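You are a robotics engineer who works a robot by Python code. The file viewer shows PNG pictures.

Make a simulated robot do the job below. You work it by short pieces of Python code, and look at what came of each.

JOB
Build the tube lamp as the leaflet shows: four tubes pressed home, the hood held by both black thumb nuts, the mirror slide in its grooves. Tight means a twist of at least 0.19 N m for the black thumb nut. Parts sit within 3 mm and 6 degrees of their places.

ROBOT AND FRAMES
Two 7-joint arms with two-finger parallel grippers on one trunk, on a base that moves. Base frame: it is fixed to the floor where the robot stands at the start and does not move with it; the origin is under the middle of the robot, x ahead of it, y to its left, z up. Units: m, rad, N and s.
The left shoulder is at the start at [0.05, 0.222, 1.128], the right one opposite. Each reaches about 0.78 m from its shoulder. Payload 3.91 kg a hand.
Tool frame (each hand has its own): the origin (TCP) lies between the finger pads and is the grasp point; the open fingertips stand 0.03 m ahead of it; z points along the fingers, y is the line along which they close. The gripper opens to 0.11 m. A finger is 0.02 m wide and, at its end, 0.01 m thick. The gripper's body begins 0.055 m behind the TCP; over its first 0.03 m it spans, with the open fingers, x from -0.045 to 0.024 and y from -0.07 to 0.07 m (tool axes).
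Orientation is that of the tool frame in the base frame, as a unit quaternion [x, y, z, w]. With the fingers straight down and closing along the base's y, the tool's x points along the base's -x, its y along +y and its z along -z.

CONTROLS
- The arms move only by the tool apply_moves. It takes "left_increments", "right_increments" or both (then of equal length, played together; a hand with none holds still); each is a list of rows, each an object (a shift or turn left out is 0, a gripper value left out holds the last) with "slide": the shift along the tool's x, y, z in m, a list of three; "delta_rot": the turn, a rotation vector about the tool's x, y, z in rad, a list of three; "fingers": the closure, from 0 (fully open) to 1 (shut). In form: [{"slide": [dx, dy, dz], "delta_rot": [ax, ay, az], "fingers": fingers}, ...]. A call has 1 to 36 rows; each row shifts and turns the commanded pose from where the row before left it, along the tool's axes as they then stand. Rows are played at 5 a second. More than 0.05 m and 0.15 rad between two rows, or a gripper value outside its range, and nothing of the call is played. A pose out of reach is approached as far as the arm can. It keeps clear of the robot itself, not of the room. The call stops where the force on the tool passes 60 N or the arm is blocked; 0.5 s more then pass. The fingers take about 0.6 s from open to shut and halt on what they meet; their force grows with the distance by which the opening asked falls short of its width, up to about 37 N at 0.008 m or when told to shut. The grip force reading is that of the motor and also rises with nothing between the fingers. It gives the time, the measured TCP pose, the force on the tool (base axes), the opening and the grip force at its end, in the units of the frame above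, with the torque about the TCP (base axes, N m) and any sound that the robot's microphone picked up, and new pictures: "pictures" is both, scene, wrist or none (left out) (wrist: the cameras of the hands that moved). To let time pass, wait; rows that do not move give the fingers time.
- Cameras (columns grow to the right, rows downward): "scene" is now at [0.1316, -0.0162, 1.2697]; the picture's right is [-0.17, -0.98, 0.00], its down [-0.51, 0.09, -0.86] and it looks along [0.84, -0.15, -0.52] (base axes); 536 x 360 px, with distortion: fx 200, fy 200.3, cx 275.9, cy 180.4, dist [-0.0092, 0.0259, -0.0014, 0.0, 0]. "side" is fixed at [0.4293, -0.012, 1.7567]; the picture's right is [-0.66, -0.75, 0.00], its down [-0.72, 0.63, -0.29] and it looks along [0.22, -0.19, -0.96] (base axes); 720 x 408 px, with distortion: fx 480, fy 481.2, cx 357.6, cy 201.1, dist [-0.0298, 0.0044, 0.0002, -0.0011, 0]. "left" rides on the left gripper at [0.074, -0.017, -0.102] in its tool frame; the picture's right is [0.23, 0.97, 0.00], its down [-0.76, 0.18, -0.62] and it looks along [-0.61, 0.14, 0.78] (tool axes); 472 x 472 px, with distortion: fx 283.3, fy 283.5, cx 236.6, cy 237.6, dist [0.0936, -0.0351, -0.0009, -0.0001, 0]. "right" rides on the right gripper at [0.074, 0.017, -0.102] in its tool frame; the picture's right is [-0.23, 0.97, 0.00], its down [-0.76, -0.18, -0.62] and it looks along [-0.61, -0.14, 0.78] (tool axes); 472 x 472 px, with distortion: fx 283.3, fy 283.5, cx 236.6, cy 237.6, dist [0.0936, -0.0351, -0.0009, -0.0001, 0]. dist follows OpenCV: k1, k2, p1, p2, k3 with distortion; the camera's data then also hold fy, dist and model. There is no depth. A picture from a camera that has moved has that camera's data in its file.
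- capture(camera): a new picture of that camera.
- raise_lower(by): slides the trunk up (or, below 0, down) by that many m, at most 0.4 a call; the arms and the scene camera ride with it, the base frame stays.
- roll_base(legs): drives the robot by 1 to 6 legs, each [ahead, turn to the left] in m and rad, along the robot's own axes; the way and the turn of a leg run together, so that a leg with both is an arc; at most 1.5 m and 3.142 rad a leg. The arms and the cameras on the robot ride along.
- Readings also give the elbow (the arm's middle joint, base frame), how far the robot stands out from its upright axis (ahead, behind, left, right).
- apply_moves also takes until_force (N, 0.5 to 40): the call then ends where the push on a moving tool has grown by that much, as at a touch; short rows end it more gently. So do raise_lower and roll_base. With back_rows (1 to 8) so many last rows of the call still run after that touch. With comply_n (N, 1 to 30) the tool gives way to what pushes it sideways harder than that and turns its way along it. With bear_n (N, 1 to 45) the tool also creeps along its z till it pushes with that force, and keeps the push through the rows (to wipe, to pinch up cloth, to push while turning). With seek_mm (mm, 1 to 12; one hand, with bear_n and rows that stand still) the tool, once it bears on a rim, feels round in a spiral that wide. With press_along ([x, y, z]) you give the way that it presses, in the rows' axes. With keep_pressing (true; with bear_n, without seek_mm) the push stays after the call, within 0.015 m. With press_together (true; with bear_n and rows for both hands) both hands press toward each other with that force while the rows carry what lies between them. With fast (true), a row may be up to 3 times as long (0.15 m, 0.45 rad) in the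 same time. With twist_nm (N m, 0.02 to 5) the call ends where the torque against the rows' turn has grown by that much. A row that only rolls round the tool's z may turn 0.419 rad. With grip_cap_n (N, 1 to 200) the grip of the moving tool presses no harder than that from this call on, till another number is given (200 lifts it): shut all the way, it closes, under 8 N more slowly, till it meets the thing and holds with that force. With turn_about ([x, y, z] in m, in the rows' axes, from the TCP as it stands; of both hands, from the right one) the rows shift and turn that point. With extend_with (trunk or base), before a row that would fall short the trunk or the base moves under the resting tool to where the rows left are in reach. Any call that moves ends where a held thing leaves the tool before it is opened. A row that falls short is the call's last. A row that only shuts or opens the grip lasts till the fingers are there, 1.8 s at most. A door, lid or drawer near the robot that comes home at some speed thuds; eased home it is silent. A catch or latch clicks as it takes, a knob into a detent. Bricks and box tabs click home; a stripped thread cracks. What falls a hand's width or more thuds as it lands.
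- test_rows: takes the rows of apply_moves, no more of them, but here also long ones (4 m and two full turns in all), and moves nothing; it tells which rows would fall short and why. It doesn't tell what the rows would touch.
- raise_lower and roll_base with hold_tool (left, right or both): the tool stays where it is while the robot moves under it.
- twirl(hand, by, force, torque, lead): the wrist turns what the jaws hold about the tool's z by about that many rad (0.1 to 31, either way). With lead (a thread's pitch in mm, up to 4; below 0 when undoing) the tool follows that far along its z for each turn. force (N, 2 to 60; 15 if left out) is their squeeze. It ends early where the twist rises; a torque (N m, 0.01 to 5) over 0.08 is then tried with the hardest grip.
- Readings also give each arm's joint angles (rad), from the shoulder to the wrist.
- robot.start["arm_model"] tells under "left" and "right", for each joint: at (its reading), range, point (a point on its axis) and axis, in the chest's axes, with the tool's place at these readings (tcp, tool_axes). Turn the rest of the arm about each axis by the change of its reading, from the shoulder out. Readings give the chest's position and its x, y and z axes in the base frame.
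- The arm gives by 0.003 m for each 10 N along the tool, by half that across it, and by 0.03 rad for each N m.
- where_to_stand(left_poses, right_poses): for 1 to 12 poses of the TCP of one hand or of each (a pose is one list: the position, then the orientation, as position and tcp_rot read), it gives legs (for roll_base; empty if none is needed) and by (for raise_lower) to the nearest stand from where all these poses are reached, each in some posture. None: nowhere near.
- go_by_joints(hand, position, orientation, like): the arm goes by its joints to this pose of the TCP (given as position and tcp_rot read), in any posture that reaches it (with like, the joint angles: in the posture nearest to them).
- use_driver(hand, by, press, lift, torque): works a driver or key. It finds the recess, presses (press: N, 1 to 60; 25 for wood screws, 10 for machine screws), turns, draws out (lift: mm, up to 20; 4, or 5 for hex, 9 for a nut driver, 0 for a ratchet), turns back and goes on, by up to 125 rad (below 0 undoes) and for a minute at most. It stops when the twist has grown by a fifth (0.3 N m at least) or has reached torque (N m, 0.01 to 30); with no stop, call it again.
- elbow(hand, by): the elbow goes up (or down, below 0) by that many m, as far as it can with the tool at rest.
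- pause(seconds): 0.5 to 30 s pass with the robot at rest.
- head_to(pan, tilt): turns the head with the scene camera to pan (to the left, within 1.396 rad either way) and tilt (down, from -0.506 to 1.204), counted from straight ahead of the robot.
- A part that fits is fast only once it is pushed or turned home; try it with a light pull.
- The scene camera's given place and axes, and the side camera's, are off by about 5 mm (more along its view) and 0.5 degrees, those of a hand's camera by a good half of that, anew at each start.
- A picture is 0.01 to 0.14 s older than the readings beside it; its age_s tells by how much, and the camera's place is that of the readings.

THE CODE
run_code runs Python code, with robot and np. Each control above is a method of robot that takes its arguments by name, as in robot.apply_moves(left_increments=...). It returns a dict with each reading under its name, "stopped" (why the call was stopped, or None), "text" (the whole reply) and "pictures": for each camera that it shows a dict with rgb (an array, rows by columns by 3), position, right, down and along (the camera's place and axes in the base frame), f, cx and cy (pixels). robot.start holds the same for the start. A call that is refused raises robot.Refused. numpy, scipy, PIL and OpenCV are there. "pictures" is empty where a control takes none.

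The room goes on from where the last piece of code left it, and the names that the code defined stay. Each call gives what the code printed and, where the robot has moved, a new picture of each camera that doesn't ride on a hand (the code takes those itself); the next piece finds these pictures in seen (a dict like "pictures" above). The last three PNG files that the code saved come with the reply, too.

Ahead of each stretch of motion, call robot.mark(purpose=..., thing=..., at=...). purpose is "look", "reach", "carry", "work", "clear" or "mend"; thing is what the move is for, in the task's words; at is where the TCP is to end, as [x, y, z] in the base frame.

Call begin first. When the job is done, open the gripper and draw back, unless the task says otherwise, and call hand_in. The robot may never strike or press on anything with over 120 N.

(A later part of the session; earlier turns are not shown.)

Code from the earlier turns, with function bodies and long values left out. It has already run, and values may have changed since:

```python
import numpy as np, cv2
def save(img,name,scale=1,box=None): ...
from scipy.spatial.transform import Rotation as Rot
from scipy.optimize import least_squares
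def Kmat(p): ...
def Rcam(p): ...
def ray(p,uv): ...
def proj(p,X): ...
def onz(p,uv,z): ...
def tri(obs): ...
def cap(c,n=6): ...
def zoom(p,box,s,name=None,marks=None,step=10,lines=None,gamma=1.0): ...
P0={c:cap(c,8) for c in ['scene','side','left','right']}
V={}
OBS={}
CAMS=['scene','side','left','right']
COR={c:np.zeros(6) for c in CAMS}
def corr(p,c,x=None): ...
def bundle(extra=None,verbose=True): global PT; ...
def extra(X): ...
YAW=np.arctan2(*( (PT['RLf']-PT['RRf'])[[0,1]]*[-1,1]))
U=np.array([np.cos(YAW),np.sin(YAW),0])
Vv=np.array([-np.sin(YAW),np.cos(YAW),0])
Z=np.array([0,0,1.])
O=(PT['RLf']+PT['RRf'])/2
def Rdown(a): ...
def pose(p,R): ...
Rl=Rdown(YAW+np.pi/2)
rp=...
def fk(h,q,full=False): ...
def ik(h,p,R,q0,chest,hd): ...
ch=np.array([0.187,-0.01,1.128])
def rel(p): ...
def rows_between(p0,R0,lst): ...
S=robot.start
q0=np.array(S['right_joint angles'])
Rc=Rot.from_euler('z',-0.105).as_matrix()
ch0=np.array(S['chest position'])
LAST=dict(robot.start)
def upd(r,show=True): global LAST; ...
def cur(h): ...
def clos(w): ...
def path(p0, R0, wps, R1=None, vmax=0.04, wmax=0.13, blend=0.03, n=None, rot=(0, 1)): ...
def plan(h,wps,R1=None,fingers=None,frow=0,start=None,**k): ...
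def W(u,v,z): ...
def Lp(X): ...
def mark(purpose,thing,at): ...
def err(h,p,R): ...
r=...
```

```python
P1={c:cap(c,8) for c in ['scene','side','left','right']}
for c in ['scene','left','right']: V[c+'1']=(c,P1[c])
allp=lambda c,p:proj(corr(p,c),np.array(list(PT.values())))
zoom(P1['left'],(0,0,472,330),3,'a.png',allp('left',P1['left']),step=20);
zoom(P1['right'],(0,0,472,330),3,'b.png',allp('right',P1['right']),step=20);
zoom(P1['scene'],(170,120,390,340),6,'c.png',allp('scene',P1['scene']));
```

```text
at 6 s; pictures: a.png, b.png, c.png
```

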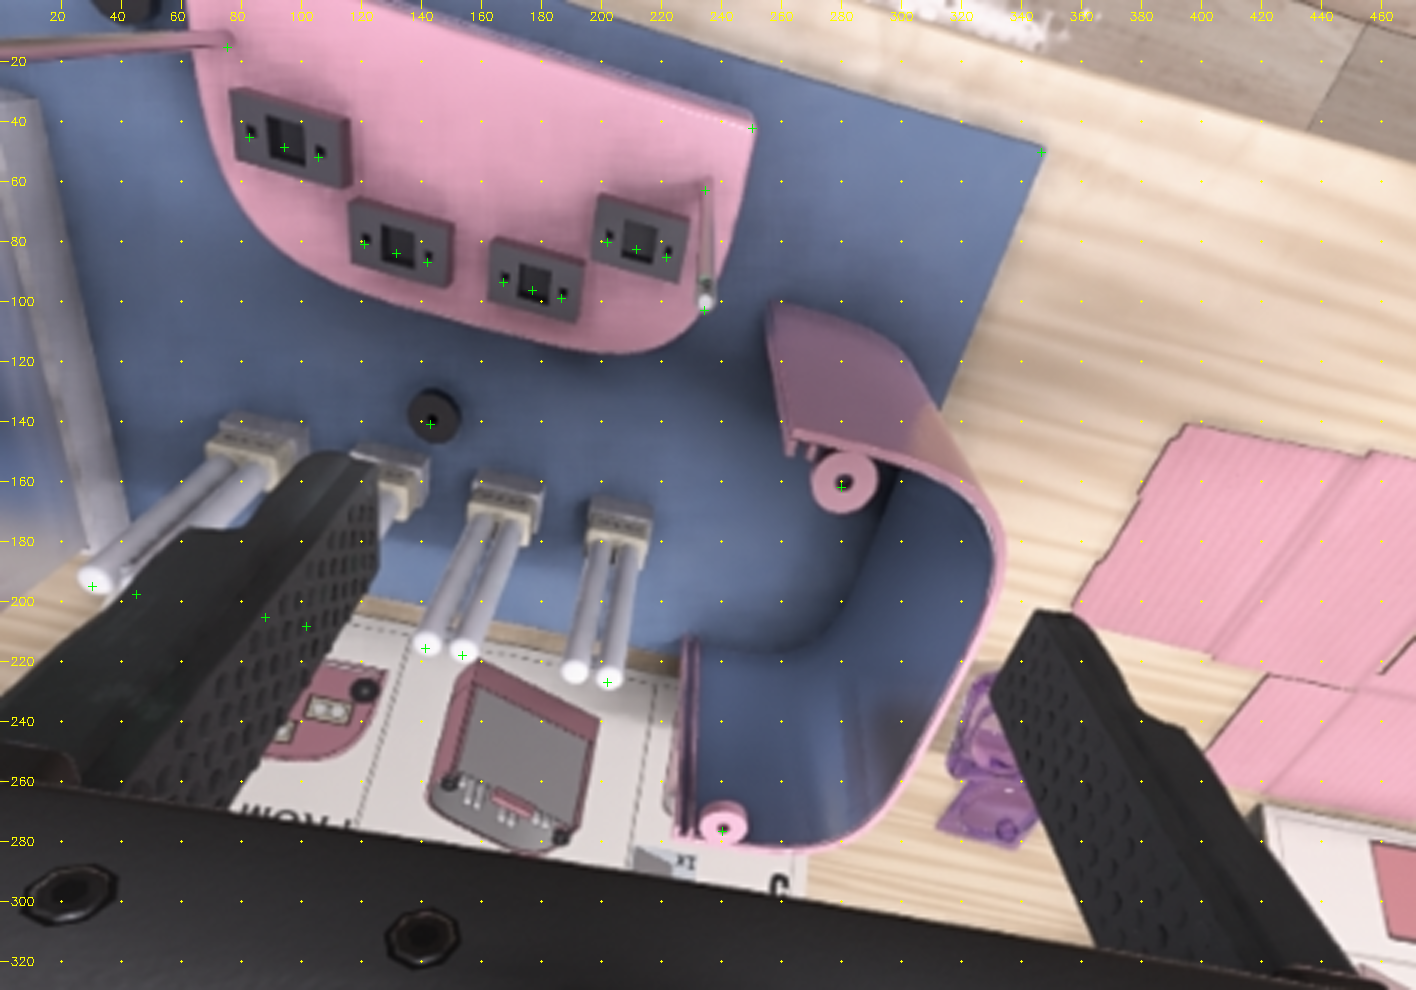

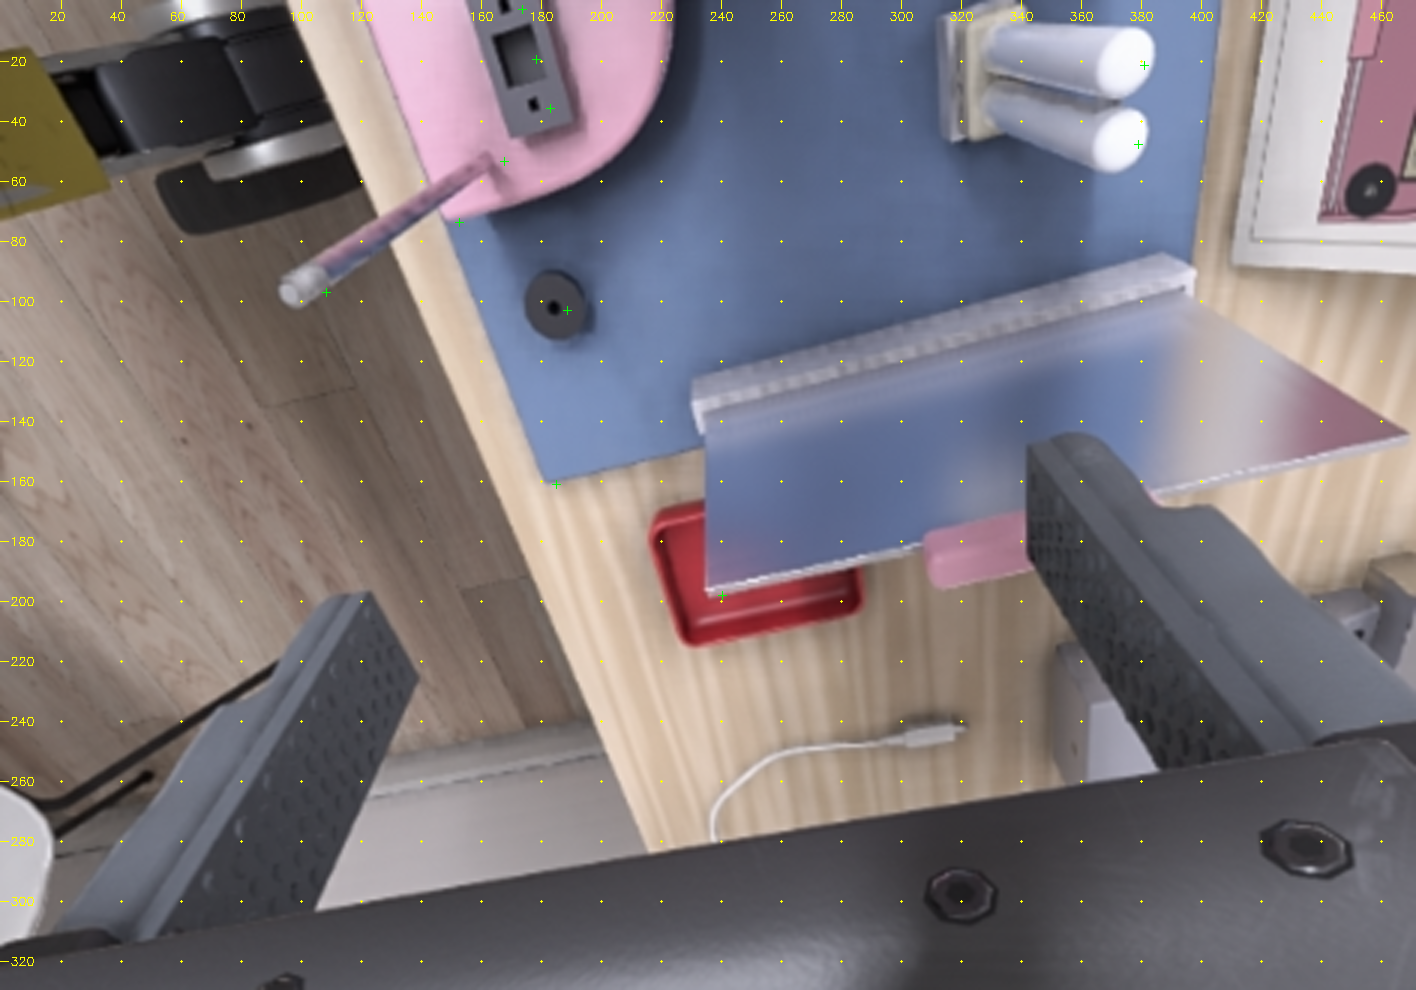

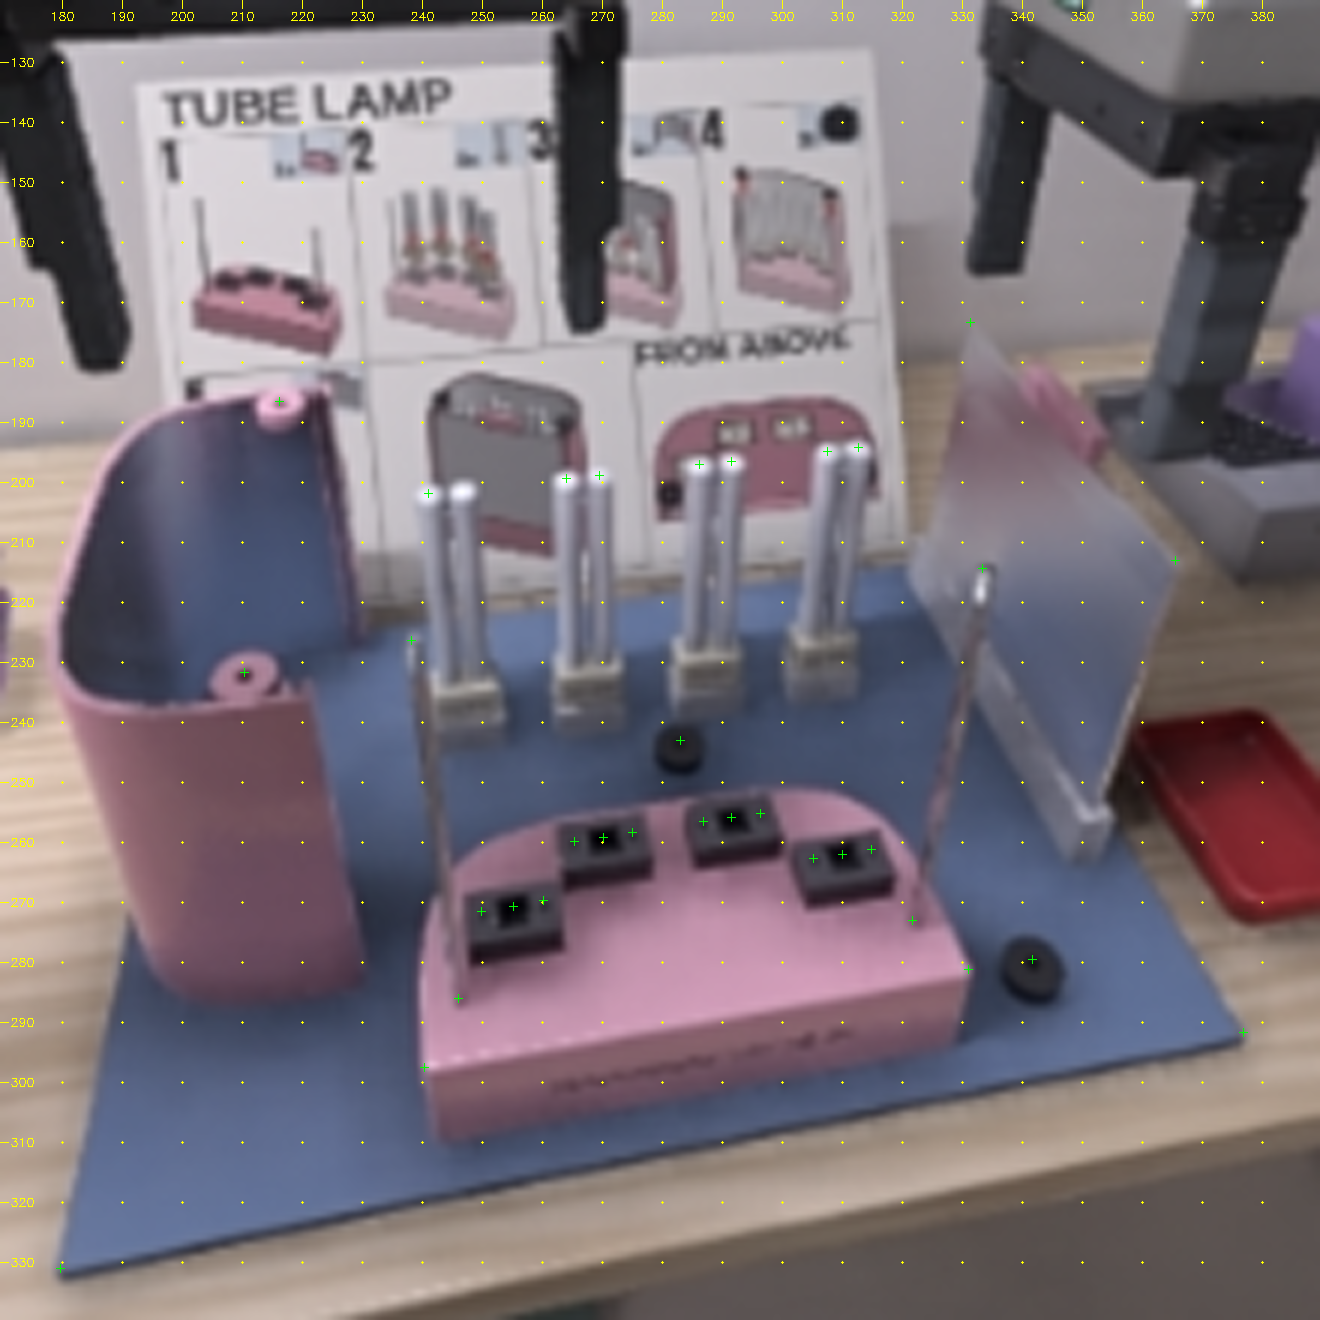

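```python
def blob(p,uv,r,dark=True,ch=None,it=3):
    g=p['rgb'].astype(float); g=g.mean(2) if ch is None else g@np.array(ch)
    s=8; u,v=uv
    for _ in range(it):
        n=int(r*s); xs=u+np.arange(-n,n+1)/s; ys=v+np.arange(-n,n+1)/s
        X,Y=np.meshgrid(xs,ys); I=cv2.remap(g.astype(np.float32),X.astype(np.float32),Y.astype(np.float32),cv2.INTER_CUBIC,borderMode=cv2.BORDER_REPLICATE)
        if dark: I=-I
        d=np.hypot(X-u,Y-v); bg=np.median(I[(d>r*0.85)&(d<=r)]); pk=I[d<r*0.6].max()
        w=np.clip((I-bg)/(pk-bg)-0.35,0,0.3)*(d<=r)
        u,v=(w*X).sum()/w.sum(),(w*Y).sum()/w.sum()
    return (round(float(u),2),round(float(v),2))
p=P1['left'];o={}
for k,uv in dict(S4r=(83.3,43.5),S4l=(106.5,50),S3r=(121.7,79),S3l=(142.5,85),S2r=(168,92),S2l=(187.3,97.2),S1r=(202.8,78),S1l=(222.3,83.2),NB=(143.7,139.5)).items(): o[k]=blob(p,uv,3.5)
o['Ln']=blob(p,(281,160),6);o['Lf']=blob(p,(240.7,275.3),4.5)
o['RLt']=blob(p,(234.7,100),3.5,False,[0,1,0])
for k,uv in dict(T1a=(202.5,225.5),T1b=(191,223.3),T2a=(154,216.5),T2b=(142,214)).items(): o[k]=uv
o['T4b']=(31.3,193);o['FL']=(251.7,41);o['ML']=(348,48.7);o['RRf']=(76,12.5)
for i in '1234': o['S'+i]=tuple((np.array(o['S'+i+'l'])+o['S'+i+'r'])/2)
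OBS['left1']=o;print(o)
p=P1['right'];o={}
o['S4r']=blob(p,(177.3,34),4.5);o['NA']=blob(p,(184,102),5);o['RRt']=(97.3,97);o['T4a']=(375,20.3);o['T4b']=(373,46.3);o['FR']=(147,72.5);o['MR']=(181,160.3);o['SLn']=(235,197.3);o['SLf']=(469,144.3)
OBS['right1']=o;print(o)
p=P1['scene'];o={}
for k,uv in dict(S1=(255.2,271),S2=(270.2,259.6),S3=(291.7,256.2),S4=(310,262.4)).items(): o[k]=blob(p,uv,3.4)
o['Ln']=blob(p,(210.5,232),3)
o.update(T1a=(241.1,202.1),T1b=(246.8,201.3),T2a=(264,199.6),T3a=(286,197.2),T3b=(291.5,196.6),T4a=(307.3,194.8),T4b=(312.6,194.3),ML=(179.3,331.7),MR=(377,292.6),FL=(240,298),FR=(331.2,281.6),Lf=(216.3,186.8))
OBS['scene1']=o
p=P0['side']
for k in ['S1l','S1r','S2l','S2r','S3l','S3r','S4l','S4r','NA','NB']: OBS['side0'][k]=blob(p,OBS['side0'][k],2.2)
for k in ['Ln','Lf']: OBS['side0'][k]=blob(p,OBS['side0'][k],4)
for k in ['T1a','T1b','T2a','T2b','T3a','T3b','T4a','T4b']: pass
zoom(P1['left'],(70,30,300,290),5,'a.png',list(OBS['left1'].values()));
zoom(P1['right'],(80,0,240,170),7,'b.png',list(OBS['right1'].values()));
zoom(P1['right'],(290,0,472,200),6,'c.png',list(OBS['right1'].values()));
```

```text
{'S4r': (83.31, 43.27), 'S4l': (106.29, 49.94), 'S3r': (121.65, 78.99), 'S3l': (142.45, 84.76), 'S2r': (167.99, 91.84), 'S2l': (187.3, 96.99), 'S1r': (202.71, 77.87), 'S1l': (222.32, 83.22), 'NB': (143.74, 139.36), 'Ln': (281.02, 160.36), 'Lf': (240.7, 275.63), 'RLt': (234.6, 100.36), 'T1a': (202.5, 225.5), 'T1b': (191, 223.3), 'T2a': (154, 216.5), 'T2b': (142, 214), 'T4b': (31.3, 193), 'FL': (251.7, 41), 'ML': (348, 48.7), 'RRf': (76, 12.5), 'S1': (np.float64(212.515), np.float64(80.545)), 'S2': (np.float64(177.645), np.float64(94.41499999999999)), 'S3': (np.float64(132.05), np.float64(81.875)), 'S4': (np.float64(94.80000000000001), np.float64(46.605000000000004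))}
{'S4r': (177.41, 34.41), 'NA': (184.19, 102.17), 'RRt': (97.3, 97), 'T4a': (375, 20.3), 'T4b': (373, 46.3), 'FR': (147, 72.5), 'MR': (181, 160.3), 'SLn': (235, 197.3), 'SLf': (469, 144.3)}
at 6 s; pictures: a.png, b.png, c.png
```

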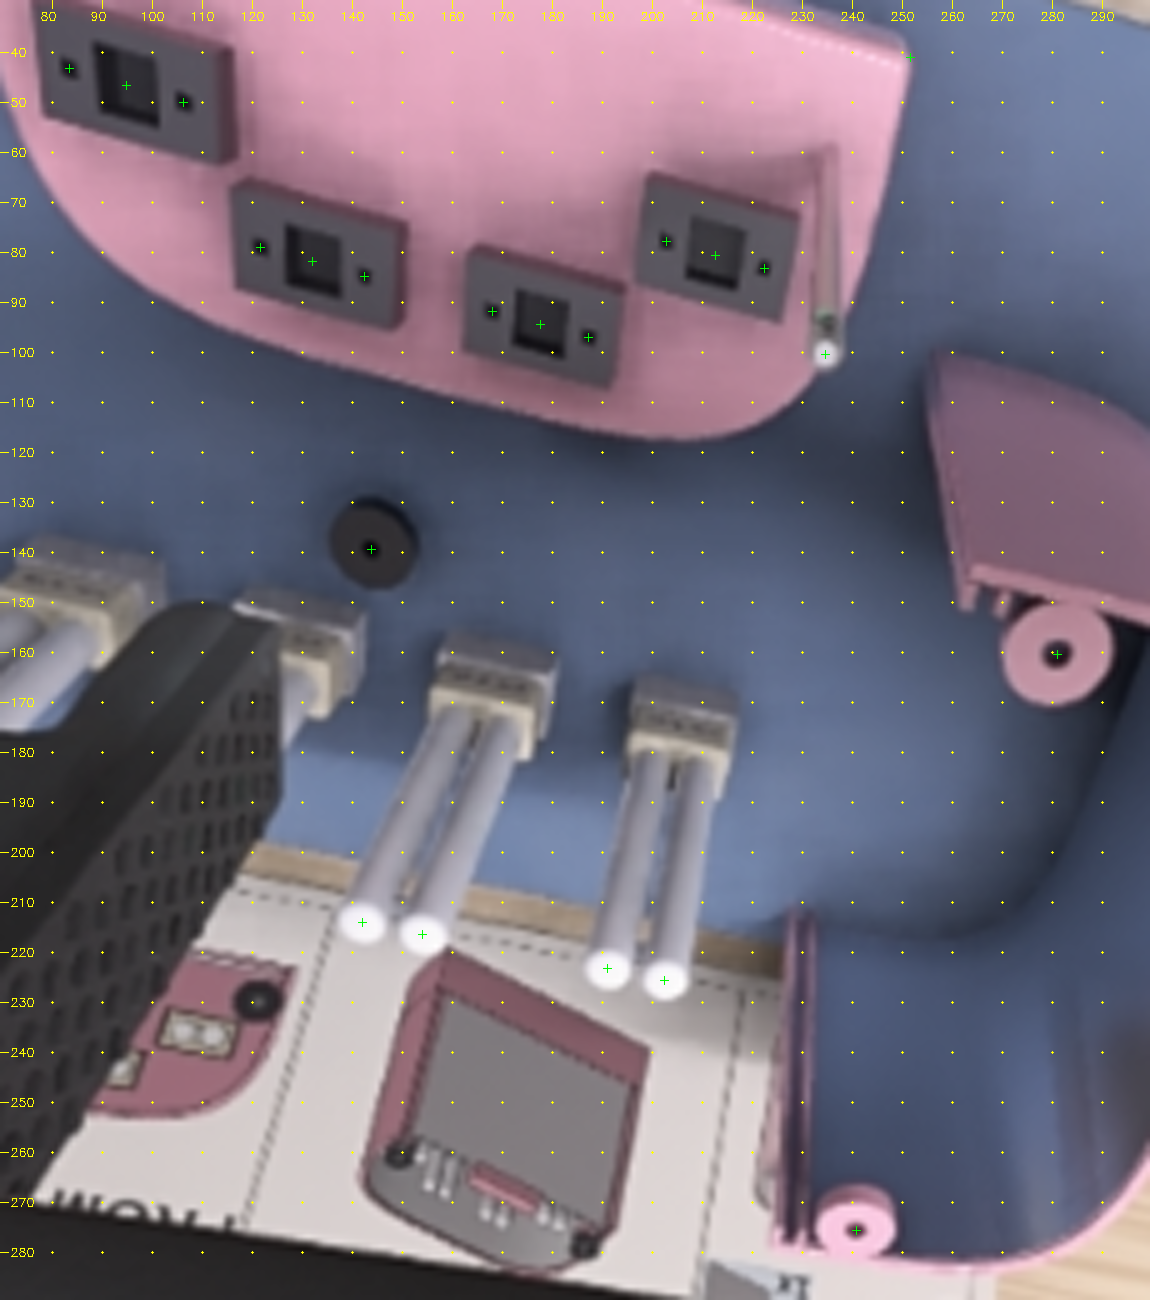

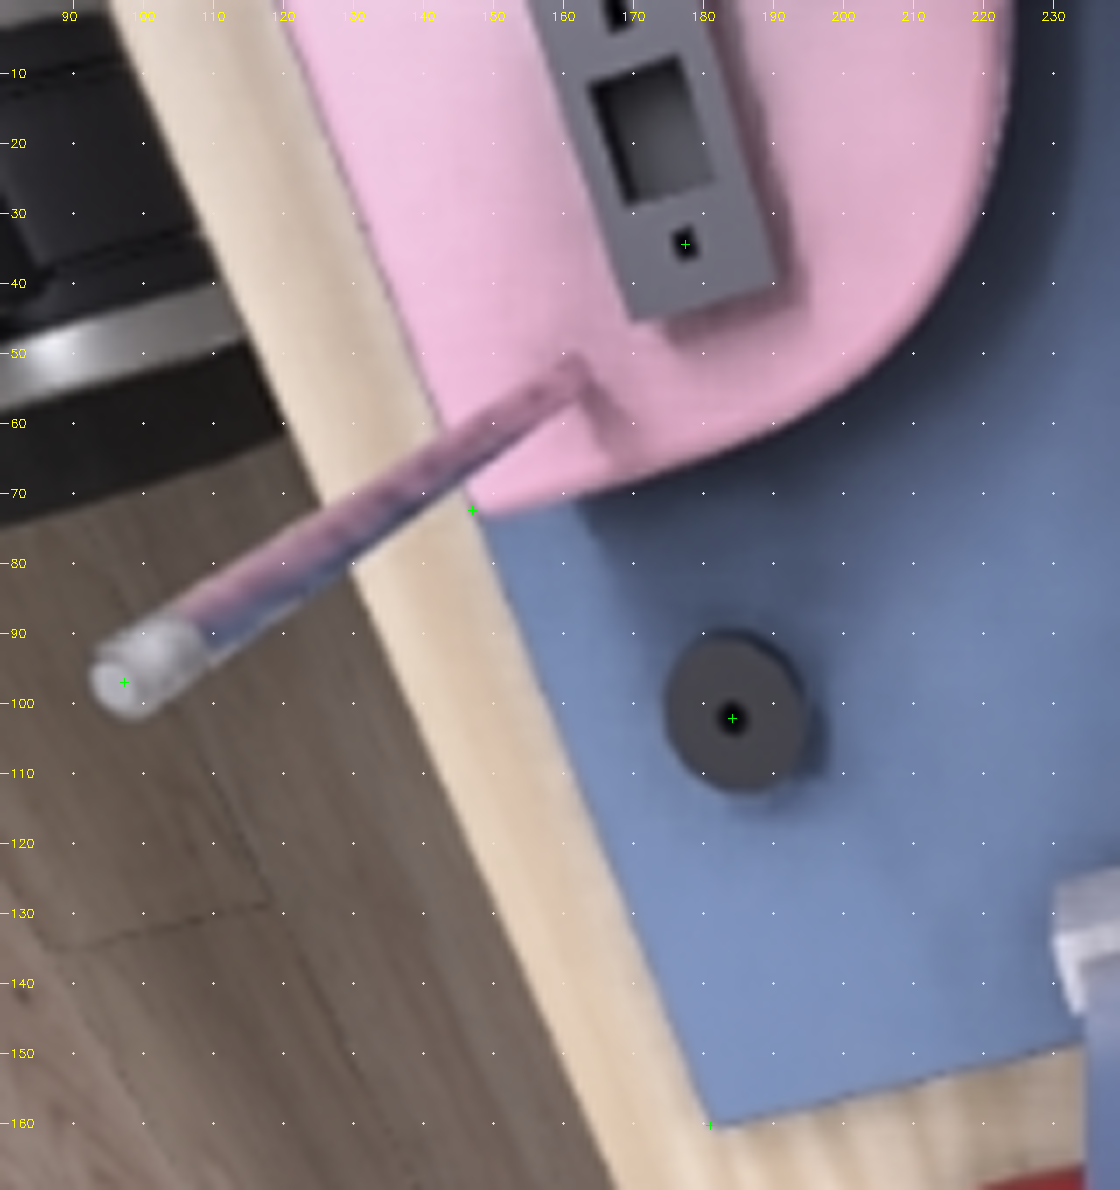

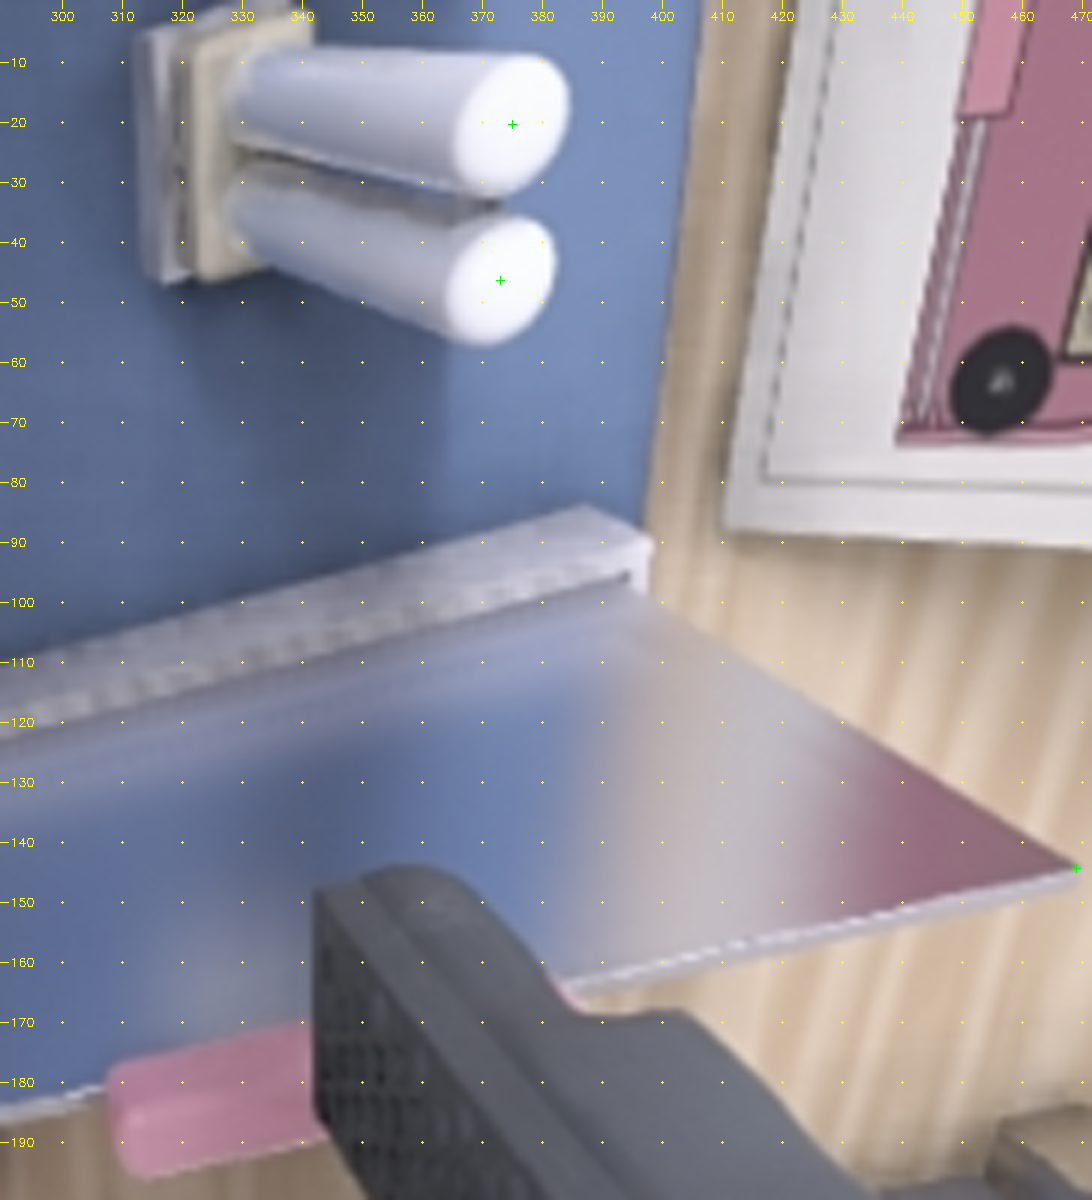

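```python
def pj(p,x,X):
    R=Rcam(p); o=np.array(p['position'])+R@x[:3]; R2=R@Rot.from_rotvec(x[3:]).as_matrix()
    Xc=(X-o)@R2; a=Xc[:,0]/Xc[:,2]; b=Xc[:,1]/Xc[:,2]; r2=a*a+b*b; k1,k2,p1,p2,k3=p['dist']; f=1+k1*r2+k2*r2*r2
    return np.stack([p['f']*(a*f+2*p1*a*b+p2*(r2+2*a*a))+p['cx'],p['fy']*(b*f+p1*(r2+2*b*b)+2*p2*a*b)+p['cy']],1)
VC={}
def bundle(extra=None,verbose=True):
    global PT
    cnt={}
    for v in OBS:
        for k in OBS[v]: cnt.setdefault(k,[]).append(v)
    names=[k for k in cnt if len(cnt[k])>=2]; vs=list(OBS); n0=24+6*len(vs)
    X0=np.array([PT[k] if k in PT else tri([(corr(V[v][1],V[v][0]),OBS[v][k]) for v in cnt[k]])[0] for k in names])
    idx={k:i for i,k in enumerate(names)}
    def res(x):
        X=x[n0:].reshape(-1,3); r=[]
        for i,c in enumerate(CAMS):
            s=1 if i<2 else 0.55
            r+=[x[6*i:6*i+3]/(np.array([.003,.003,.006])*s),x[6*i+3:6*i+6]/(0.006*s)]
        for j,v in enumerate(vs):
            c,p=V[v]; i=CAMS.index(c); e=x[24+6*j:30+6*j]
            r+=[e[:3]/0.0006,e[3:]/0.0012]
            ks=[k for k in OBS[v] if k in idx]
            if ks: r+=[((pj(p,x[6*i:6*i+6]+e,X[[idx[k] for k in ks]])-np.array([OBS[v][k] for k in ks]))/np.array([[0.25 if (k[0] in 'SNL' and k[:2]!='SL') else 0.6] for k in ks])).ravel()]
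        if extra: r+=[np.array(extra({k:X[idx[k]] for k in names},x[:24].reshape(4,6)))]
        return np.concatenate(r)
    s=least_squares(res,np.r_[np.concatenate([COR[c] for c in CAMS]),np.concatenate([VC.get(v,np.zeros(6)) for v in vs]),X0.ravel()],x_scale=0.001,loss='soft_l1',f_scale=2,max_nfev=25)
    for i,c in enumerate(CAMS): COR[c]=s.x[6*i:6*i+6]
    for j,v in enumerate(vs): VC[v]=s.x[24+6*j:30+6*j]
    X=s.x[n0:].reshape(-1,3); PT={k:X[idx[k]] for k in names}
    sd=np.sqrt(np.diag(np.linalg.inv(s.jac.T@s.jac)))
    print('cost',s.cost,len(s.fun)-len(s.x))
    if verbose:
        for i,c in enumerate(CAMS): print(c,np.round(COR[c]*1000,1),np.round(sd[6*i:6*i+6]*1000,1))
        for v in vs: print(v,np.round(VC[v]*1000,1))
        for k in names:
            e={v:pj(V[v][1],COR[V[v][0]]+VC[v],PT[k][None])[0]-OBS[v][k] for v in cnt[k]}
            if verbose is True or k in verbose: print(k,np.round(Lp(PT[k]),1),np.round(sd[n0+3*idx[k]:n0+3+3*idx[k]]*1000,1),[(v,*[float(t) for t in np.round(e[v],1)]) for v in e if np.abs(e[v]).max()>0.7])
    return s
extra0=extra
def extra1(X,C): return extra0(X)
s=bundle(extra1)
def tips(h,w=None):
    p,R=cur(h);w=LAST[h+'_width'] if w is None else w
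    return np.array([p+R@[a,b*w/2,z] for b in (-1,1) for a in (-.01,.01) for z in (0.03,0)]+[p])
zoom(P1['right'],(60,120,420,300),4,'a.png',proj(corr(P1['right'],'right'),tips('right')));
zoom(P1['left'],(60,120,420,300),4,'b.png',proj(corr(P1['left'],'left'),tips('left')),gamma=0.6);
```

```text
cost 19.781236404324694 202
scene [ 1.1 -0.6 -9.8 -2.4  3.4  0.1] [1.7 1.8 1.8 2.8 2.9 2.3]
side [-0.3  3.1  0.2 -9.3  0.2  0.9] [2.  2.2 2.8 2.7 2.5 2.6]
left [-0.5 -0.6 -0.   2.1  1.  -2.5] [1.2 1.2 1.6 2.1 2.2 2.1]
right [ 2.1  0.9  1.9 -3.2  1.4  4.5] [1.1 1.2 1.6 2.3 2.4 2.6]
side0 [-0.   0.1  0.  -0.3  0.   0. ]
scene0 [ 0.1 -0.1 -0.  -0.1  0.2 -0. ]
left0 [ 0.  -0.3  0.1  0.6  0.6 -0. ]
right0 [ 0.1  0.1 -0.  -0.1  0.2  0.3]
left1 [-0.1  0.2 -0.1 -0.3 -0.4 -0.3]
right1 [ 0.1  0.   0.1 -0.3  0.   0.2]
scene1 [-0.   0.  -0.1 -0.  -0.1  0. ]
S1 [ 20.5  64.6 872.3] [1.  1.2 2.1] []
S2 [ 44.4  26.7 872.3] [1.  1.1 2.1] []
S3 [ 44.3 -25.3 872.2] [1.  1.  2.1] []
S4 [ 20.3 -63.3 872.3] [0.9 0.9 2.1] []
S1l [ 20.4  76.3 872.2] [1.  1.2 2.1] []
S1r [ 20.6  53.3 872.3] [1.  1.1 2.1] []
S2l [ 44.3  38.2 872.3] [1.  1.1 2.1] []
S2r [ 44.4  15.3 872.3] [1.  1.1 2.1] []
S3l [ 44.3 -13.7 872.3] [1.  1.  2.1] []
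S3r [ 44.3 -36.8 872.2] [0.9 1.  2.1] []
S4l [ 20.3 -51.8 872.2] [0.9 0.9 2.1] []
S4r [ 20.3 -74.9 872.1] [0.9 0.9 2.1] []
FL [-24.1  99.9 857.4] [1.1 1.3 2.2] [('side0', -0.9, 0.0)]
FR [-24.4 -97.8 857.4] [0.9 0.9 2.1] []
RLf [ -2.1  86.8 857.5] [1.1 1.2 2.2] []
RLt [  -2.1   86.9 1032.8] [1.  1.2 1.8] [('left0', -0.7, 0.4)]
RRf [ -2.4 -85.2 857.5] [0.9 0.9 2.1] []
RRt [  -2.4  -85.4 1033. ] [0.9 0.9 1.8] []
NA [  -4.7 -139.3  821.3] [0.8 0.8 2.2] []
NB [129.6 -23.3 821.5] [1.2 1.1 2.3] []
ML [-39.5 224.5 807.1] [1.3 1.8 2.5] []
MR [ -39.4 -213.1  807.1] [0.9 0.9 2.4] []
Ln [ 54.3 147.6 973.7] [1.2 1.3 1.9] []
Lf [226.1 147.5 973.7] [1.6 1.4 2. ] []
T1a [164.8  83.  958.2] [1.6 1.3 2.1] []
T1b [164.9  68.3 958.2] [1.5 1.3 2.2] []
T2a [164.9  23.1 958.2] [1.5 1.2 2.1] []
T2b [164.8   8.7 958.2] [1.5 1.2 2.2] []
T3a [165.1 -36.6 958.2] [1.6 1.3 2.1] []
T3b [164.7 -51.4 958.2] [1.6 1.3 2.1] []
T4a [165.2 -96.7 958.2] [1.2 1.  2.1] []
T4b [ 165.  -111.   958.2] [1.2 1.  2.1] []
SLf [ 232.8 -191.5  977.9] [1.6 1.4 2.4] []
SLn [  46.5 -192.9  977.9] [0.9 1.2 2.4] []
at 6 s; pictures: a.png, b.png
```

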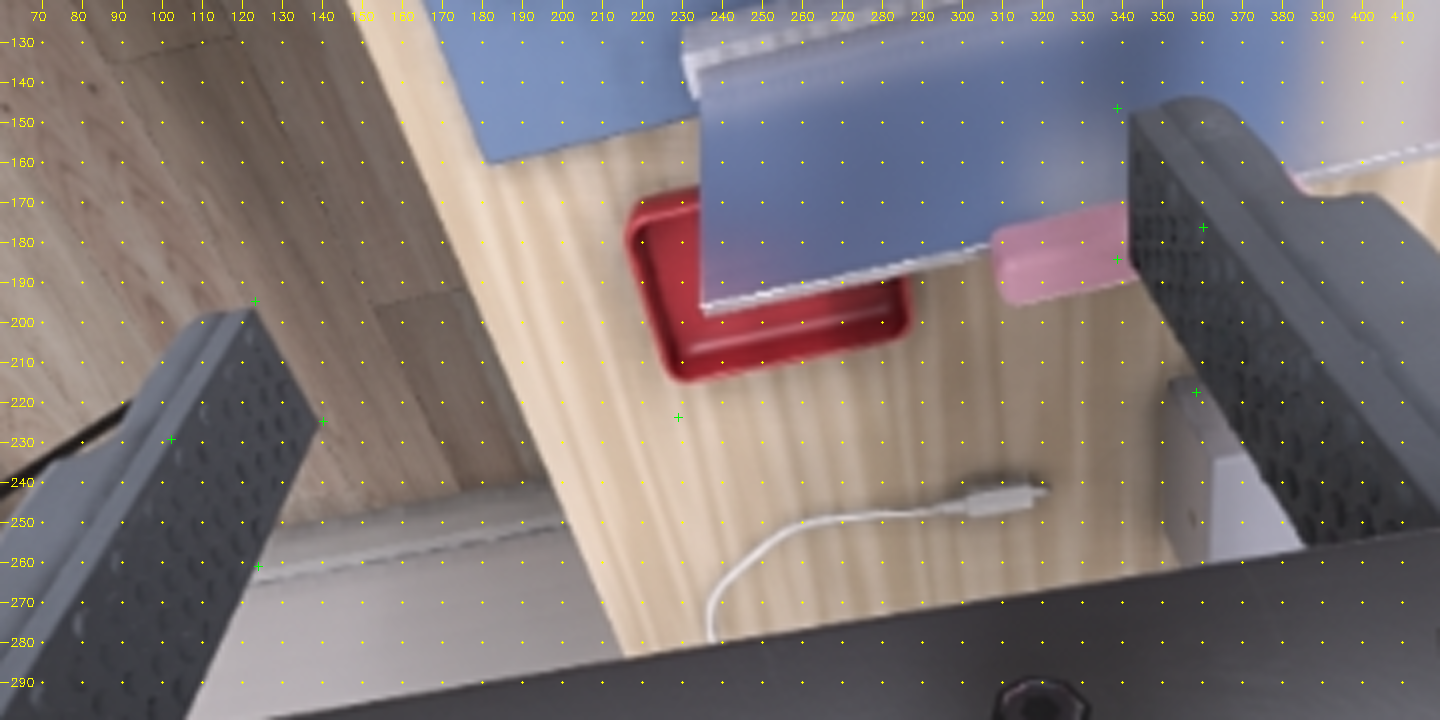

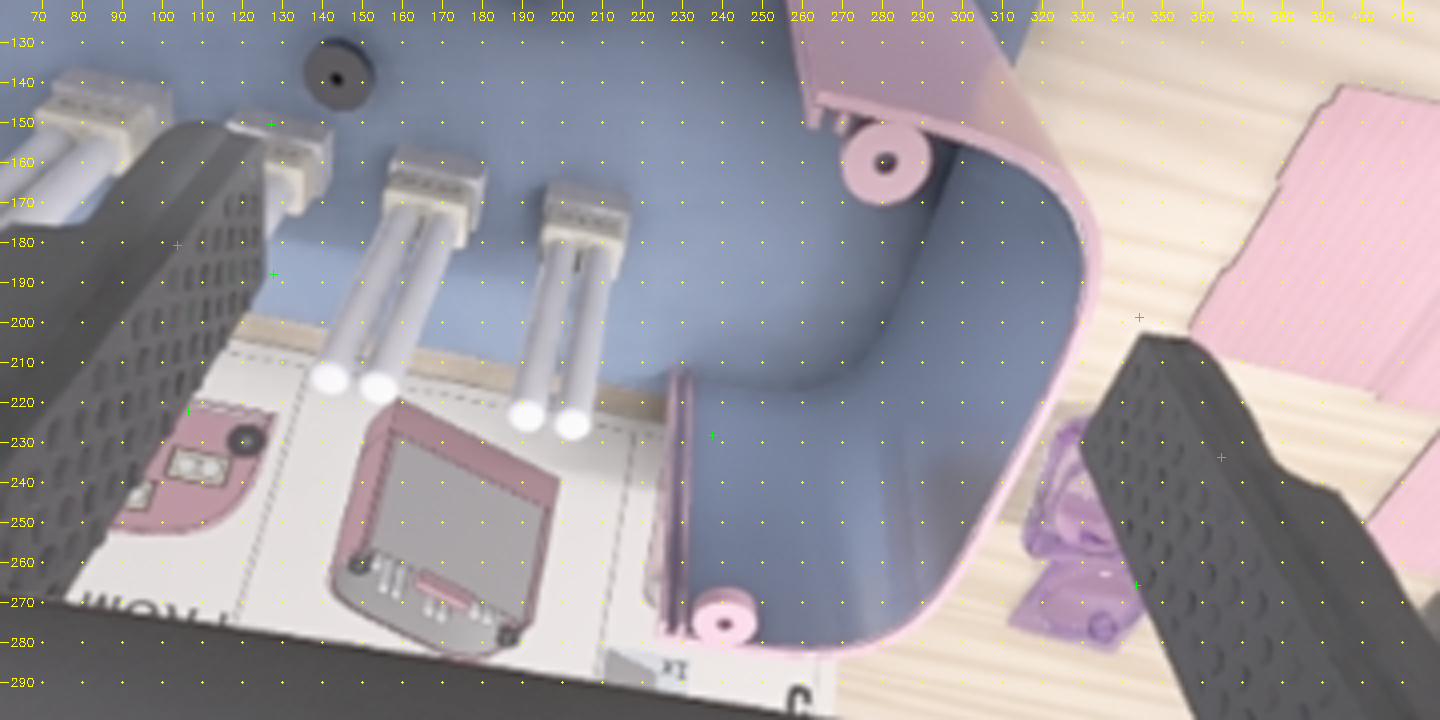

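```python
import inspect
FTO={'right':[(139,225.2),(122.8,196.3),(342,187),(342,148.3)],'left':[(126,191),(125.3,154),(329.3,230.5),(344.7,202.7)]}
FTP={h:cur(h) for h in FTO}
def extra2(X,C):
    r=list(extra0(X))
    def f(t):
        out=[]
        for h in FTO:
            p,R=FTP[h]; pts=np.array([p+R@[a*t[0],b*t[1],t[2]] for b in (-1,1) for a in (-1,1)])
            out+=list(((pj(P1[h],C[CAMS.index(h)],pts)-np.array(FTO[h]))/0.5).ravel())
        return np.r_[out,(t-t0)/[0.0005,0.0004,0.001]]
    t0=np.array([.01,.0551,.0297]); f0=f(t0); J=np.stack([(f(t0+1e-4*e)-f0)/1e-4 for e in np.eye(3)],1)
    d=-np.linalg.lstsq(J,f0,rcond=None)[0]; globals()['FT']=t0+d
    return r+list(f0+J@d)
s=bundle(extra2,['S1','S4','T4a','T4b','RRt','RLt','MR']);print(FT)
Rl=Rdown(YAW+np.pi/2); Rb=Rdown(YAW+np.pi)
T4=(PT['T4a']+PT['T4b'])/2
tgt=T4+[0,0,0.06]
rr=plan('right',[tgt+[0,0,0.07]-U*0.02,tgt],Rl,fingers=clos(0.036),blend=0.08,n=9)
lr=plan('left',[W(60,320,1.12)],Rb,fingers=clos(0.036),n=9)
print(robot.test_rows(left_increments=lr,right_increments=rr)['text'])
print([np.round(Lp(p),0) for p,R in path(*cur('right'),[tgt+[0,0,0.07]-U*0.02,tgt],Rl,blend=0.08,n=9)])
mark('reach','tube',tgt)
r=upd(robot.apply_moves(left_increments=lr,right_increments=rr))
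err('right',tgt,Rl)
p=cap('right');V['right2']=('right',p)
zoom(p,(0,0,472,330),3,'a.png',allp('right',p),step=20);
```

```text
cost 30.304337928786943 221
scene [ 1.5  0.3 -9.8 -3.   2.8 -0.4] [1.6 1.6 1.3 2.7 2.8 2.1]
side [ -0.2   3.4   1.2 -10.    0.5   0.1] [1.9 2.2 2.  2.7 2.4 2.2]
left [-0.3 -1.7  0.3  2.6  1.2 -2.6] [0.4 0.6 1.  2.  2.  1.5]
right [ 1.6  0.4  3.2 -2.5  2.4  1.4] [0.4 0.6 1.  2.1 2.  1.7]
side0 [-0.   0.1  0.  -0.3  0.   0. ]
scene0 [ 0.1 -0.  -0.  -0.1  0.2 -0. ]
left0 [-0.  -0.3  0.1  0.6  0.5 -0.2]
right0 [ 0.2  0.  -0.1  0.   0.3  0.6]
left1 [-0.1  0.2 -0.  -0.3 -0.4 -0.6]
right1 [ 0.2 -0.  -0.  -0.3 -0.   0.5]
scene1 [-0.   0.1 -0.1 -0.1 -0.1 -0. ]
S1 [ 19.7  64.5 871.1] [0.7 0.6 1.5] []
S4 [ 19.6 -63.4 871.1] [0.6 0.5 1.4] []
RLt [  -2.8   86.8 1031.7] [0.6 0.5 1.3] [('left0', -0.7, 0.3)]
RRt [  -3.   -85.7 1031.9] [0.6 0.6 1.3] []
MR [ -39.9 -213.3  806. ] [0.8 0.9 1.9] []
T4a [164.4 -96.5 957.2] [0.9 0.7 1.6] []
T4b [ 164.2 -110.8  957.2] [0.9 0.8 1.6] []
[0.00973835 0.05536084 0.02912802]
every row is in reach
[array([  64., -133., 1099.]), array([  82., -127., 1095.]), array([ 101., -120., 1090.]), array([ 119., -114., 1081.]), array([ 135., -109., 1069.]), array([ 148., -106., 1053.]), array([ 158., -104., 1035.]), array([ 163., -104., 1022.]), array([ 164., -104., 1017.])]
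clock: 8.7
left_position: [0.6483, 0.1772, 1.119]
left_tcp_rot: [0.054, 0.999, 0.001, 0.0]
left_contact_force: [0.5, 0.4, -0.9]
left_moment: [0.01, -0.01, -0.01]
left_width: 0.0364
left_finger_force: 0.0
left_joint angles: [2.014, 0.833, -1.587, 1.632, 1.897, -1.861, 0.845]
left_elbow: [0.4716, 0.3911, 1.2186]
right_position: [0.7079, -0.2554, 1.0181]
right_tcp_rot: [0.744, 0.668, 0.0, -0.001]
right_contact_force: [0.2, 1.1, 0.2]
right_moment: [0.01, 0.02, -0.01]
right_width: 0.0357
right_finger_force: 0.1
right_joint angles: [1.775, 0.527, -1.651, 1.211, -1.412, 1.653, -0.887]
right_elbow: [0.4545, -0.3957, 1.1802]
left joints allow a turn about the tool's z of: [3.84, -2.269]
right joints allow a turn about the tool's z of: [3.84, -2.094]
trunk travel left (down, up): [-0.371, 0.112]
robot x, y, heading: [0.1833, -0.0104, -0.111]
stands out: [0.603, 0.293, 0.492, 0.42]
chest position: [0.1839, -0.0096, 1.1277]
chest axes: [[0.9942, -0.1079, -0.0001], [0.1079, 0.9942, 0.0001], [0.0, -0.0001, 1.0]]
head pan, tilt: [-0.175, 0.545]
right lamp [ 165.8 -104.2 1018.1] err mm [ 1.4  -0.72  0.94] mrad [ 1.5  1.3 -2.3]
Traceback (most recent call last):
  File "code16", line 28, in <module>
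    zoom(p,(0,0,472,330),3,'a.png',allp('right',p),step=20);
    ~~~~^^^^^^^^^^^^^^^^^^^^^^^^^^^^^^^^^^^^^^^^^^^^^^^^^^^
  File "code3", line 41, in zoom
    for m in marks: cv2.drawMarker(im,T(*m),(0,255,0),cv2.MARKER_CROSS,9,1)
                    ~~~~~~~~~~~~~~^^^^^^^^^^^^^^^^^^^^^^^^^^^^^^^^^^^^^^^^^
cv2.error: OpenCV(4.12.0) :-1: error: (-5:Bad argument) in function 'drawMarker'
> Overload resolution failed:
>  - Can't parse 'position'. Sequence item with index 0 has a wrong type
>  - Can't parse 'position'. Sequence item with index 0 has a wrong type
at 9 s; pictures: scene, side
```

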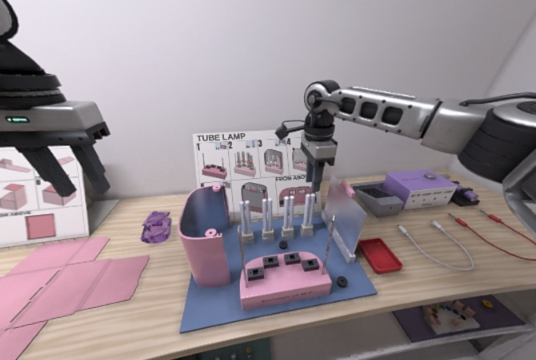

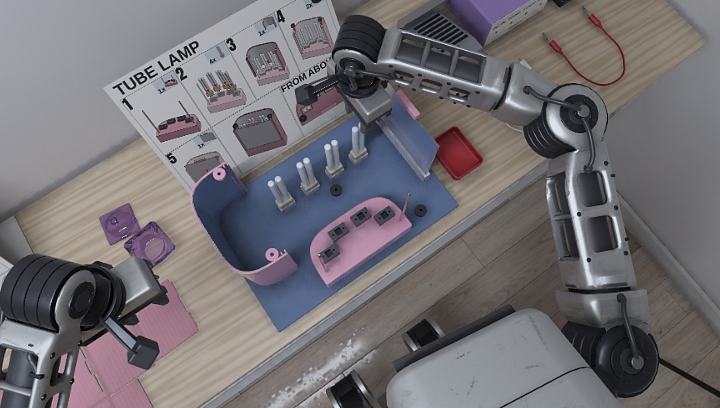

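```python
def allp(c,p,X=None):
    X=np.array(list(PT.values())) if X is None else np.array(X); q=corr(p,c)
    d=(X-q['position']); ok=(d@q['along'])/np.linalg.norm(d,axis=1)>0.55
    return proj(q,X[ok])
zoom(p,(0,0,472,330),3,'a.png',allp('right',p),step=20);
```

```text
at 9 s; pictures: a.png
```

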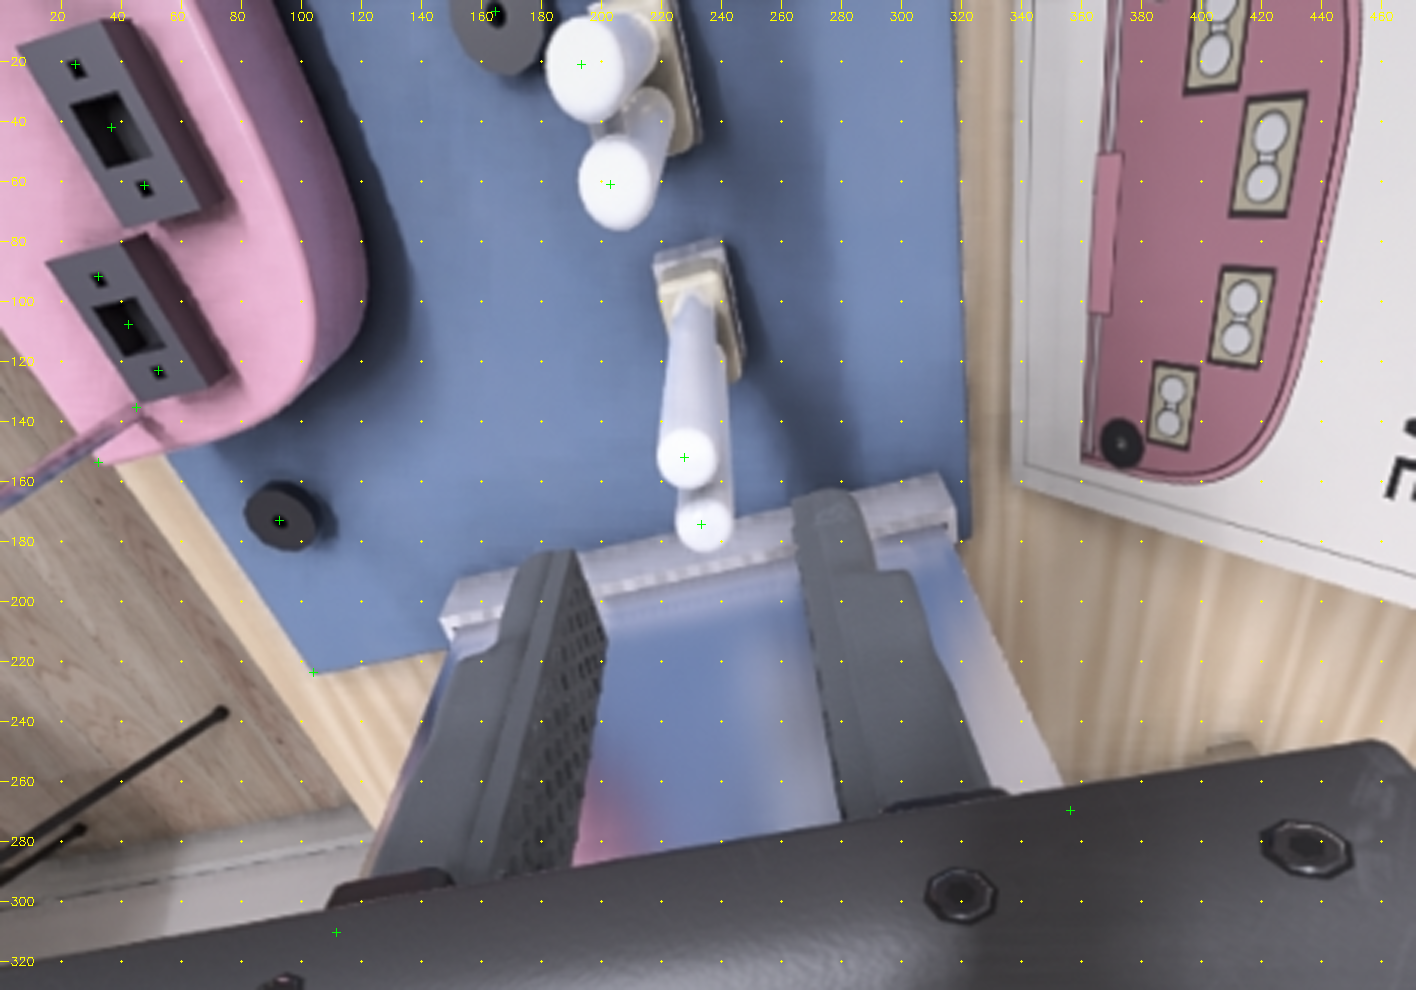

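```python
def auto(vn,keys,r=4.5,d=(0,0)):
    c,p=V[vn];o=OBS.setdefault(vn,{})
    for k in keys: o[k]=blob(p,proj(corr(p,c),PT[k])[0]+d,r)
auto('right2',['S3l','S3r','S4l','S4r','NA'],5);auto('right2',['NB'],7)
OBS['right2'].update(T3a=(194.7,22.7),T3b=(204.8,60.8),T4a=(228.3,152.3),T4b=(233.8,174.5))
print(OBS['right2'])
s=bundle(extra2,['S1','S2','S3','S4','T4a','T4b','RRt','RLt','MR'])
T4=(PT['T4a']+PT['T4b'])/2
tgt=T4+[0,0,-0.015]
mark('reach','tube',tgt)
r=upd(robot.apply_moves(right_increments=plan('right',[tgt],Rl,vmax=0.025)),False);print(r['stopped'],r['right_contact_force'])
err('right',tgt,Rl)
p=cap('right');V['right3']=('right',p)
zoom(p,(0,0,472,330),3,'a.png',allp('right',p),step=20);
```

```text
{'S3l': (25.11, 22.62), 'S3r': (47.75, 62.44), 'S4l': (32.62, 92.93), 'S4r': (52.35, 123.69), 'NA': (92.83, 173.51), 'NB': (164.86, 3.88), 'T3a': (194.7, 22.7), 'T3b': (204.8, 60.8), 'T4a': (228.3, 152.3), 'T4b': (233.8, 174.5)}
cost 32.38618500141268 241
scene [ 1.7  0.2 -9.9 -3.3  2.6 -0.4] [1.6 1.6 1.3 2.7 2.7 2. ]
side [  0.1   3.2   0.7 -10.2   0.2  -0.1] [1.9 2.1 1.9 2.6 2.4 2.1]
left [-0.4 -1.7  0.2  2.6  1.5 -2.6] [0.3 0.6 1.  1.9 1.9 1.5]
right [ 1.6  0.5  3.1 -2.2  2.1  2.1] [0.3 0.6 1.  1.8 1.7 1.6]
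side0 [ 0.   0.1  0.  -0.3  0.  -0. ]
scene0 [ 0.1 -0.1 -0.  -0.1  0.2  0. ]
left0 [-0.1 -0.3  0.1  0.6  0.5 -0.2]
right0 [ 0.2  0.  -0.1  0.1  0.3  0.6]
left1 [-0.2  0.2 -0.1 -0.3 -0.4 -0.6]
right1 [ 0.1  0.1 -0.  -0.5 -0.   0.3]
scene1 [-0.   0.1 -0.1 -0.1 -0.1 -0. ]
right2 [ 0.  -0.2 -0.1  0.3 -0.1  0.5]
S1 [ 19.7  64.5 871.1] [0.5 0.5 1.2] []
S2 [ 43.6  26.6 871.1] [0.5 0.5 1.3] []
S3 [ 43.5 -25.5 871. ] [0.5 0.5 1.2] []
S4 [ 19.5 -63.5 871.1] [0.5 0.5 1.2] []
RLt [  -2.9   86.8 1031.8] [0.6 0.5 1.3] [('left0', -0.7, 0.4)]
RRt [  -3.1  -85.7 1031.9] [0.6 0.5 1.3] []
MR [ -40.  -213.3  806. ] [0.8 0.8 1.7] []
T4a [164.7 -96.6 956.6] [0.5 0.6 1.3] []
T4b [ 164.5 -111.   956.6] [0.5 0.6 1.3] []
None [-0.3, -0.7, -1.0]
right lamp [ 164.7 -103.3  939.8] err mm [ 0.15  0.46 -1.79] mrad [ 1.5  1.3 -2.3]
at 10 s; pictures: scene, side, a.png
```

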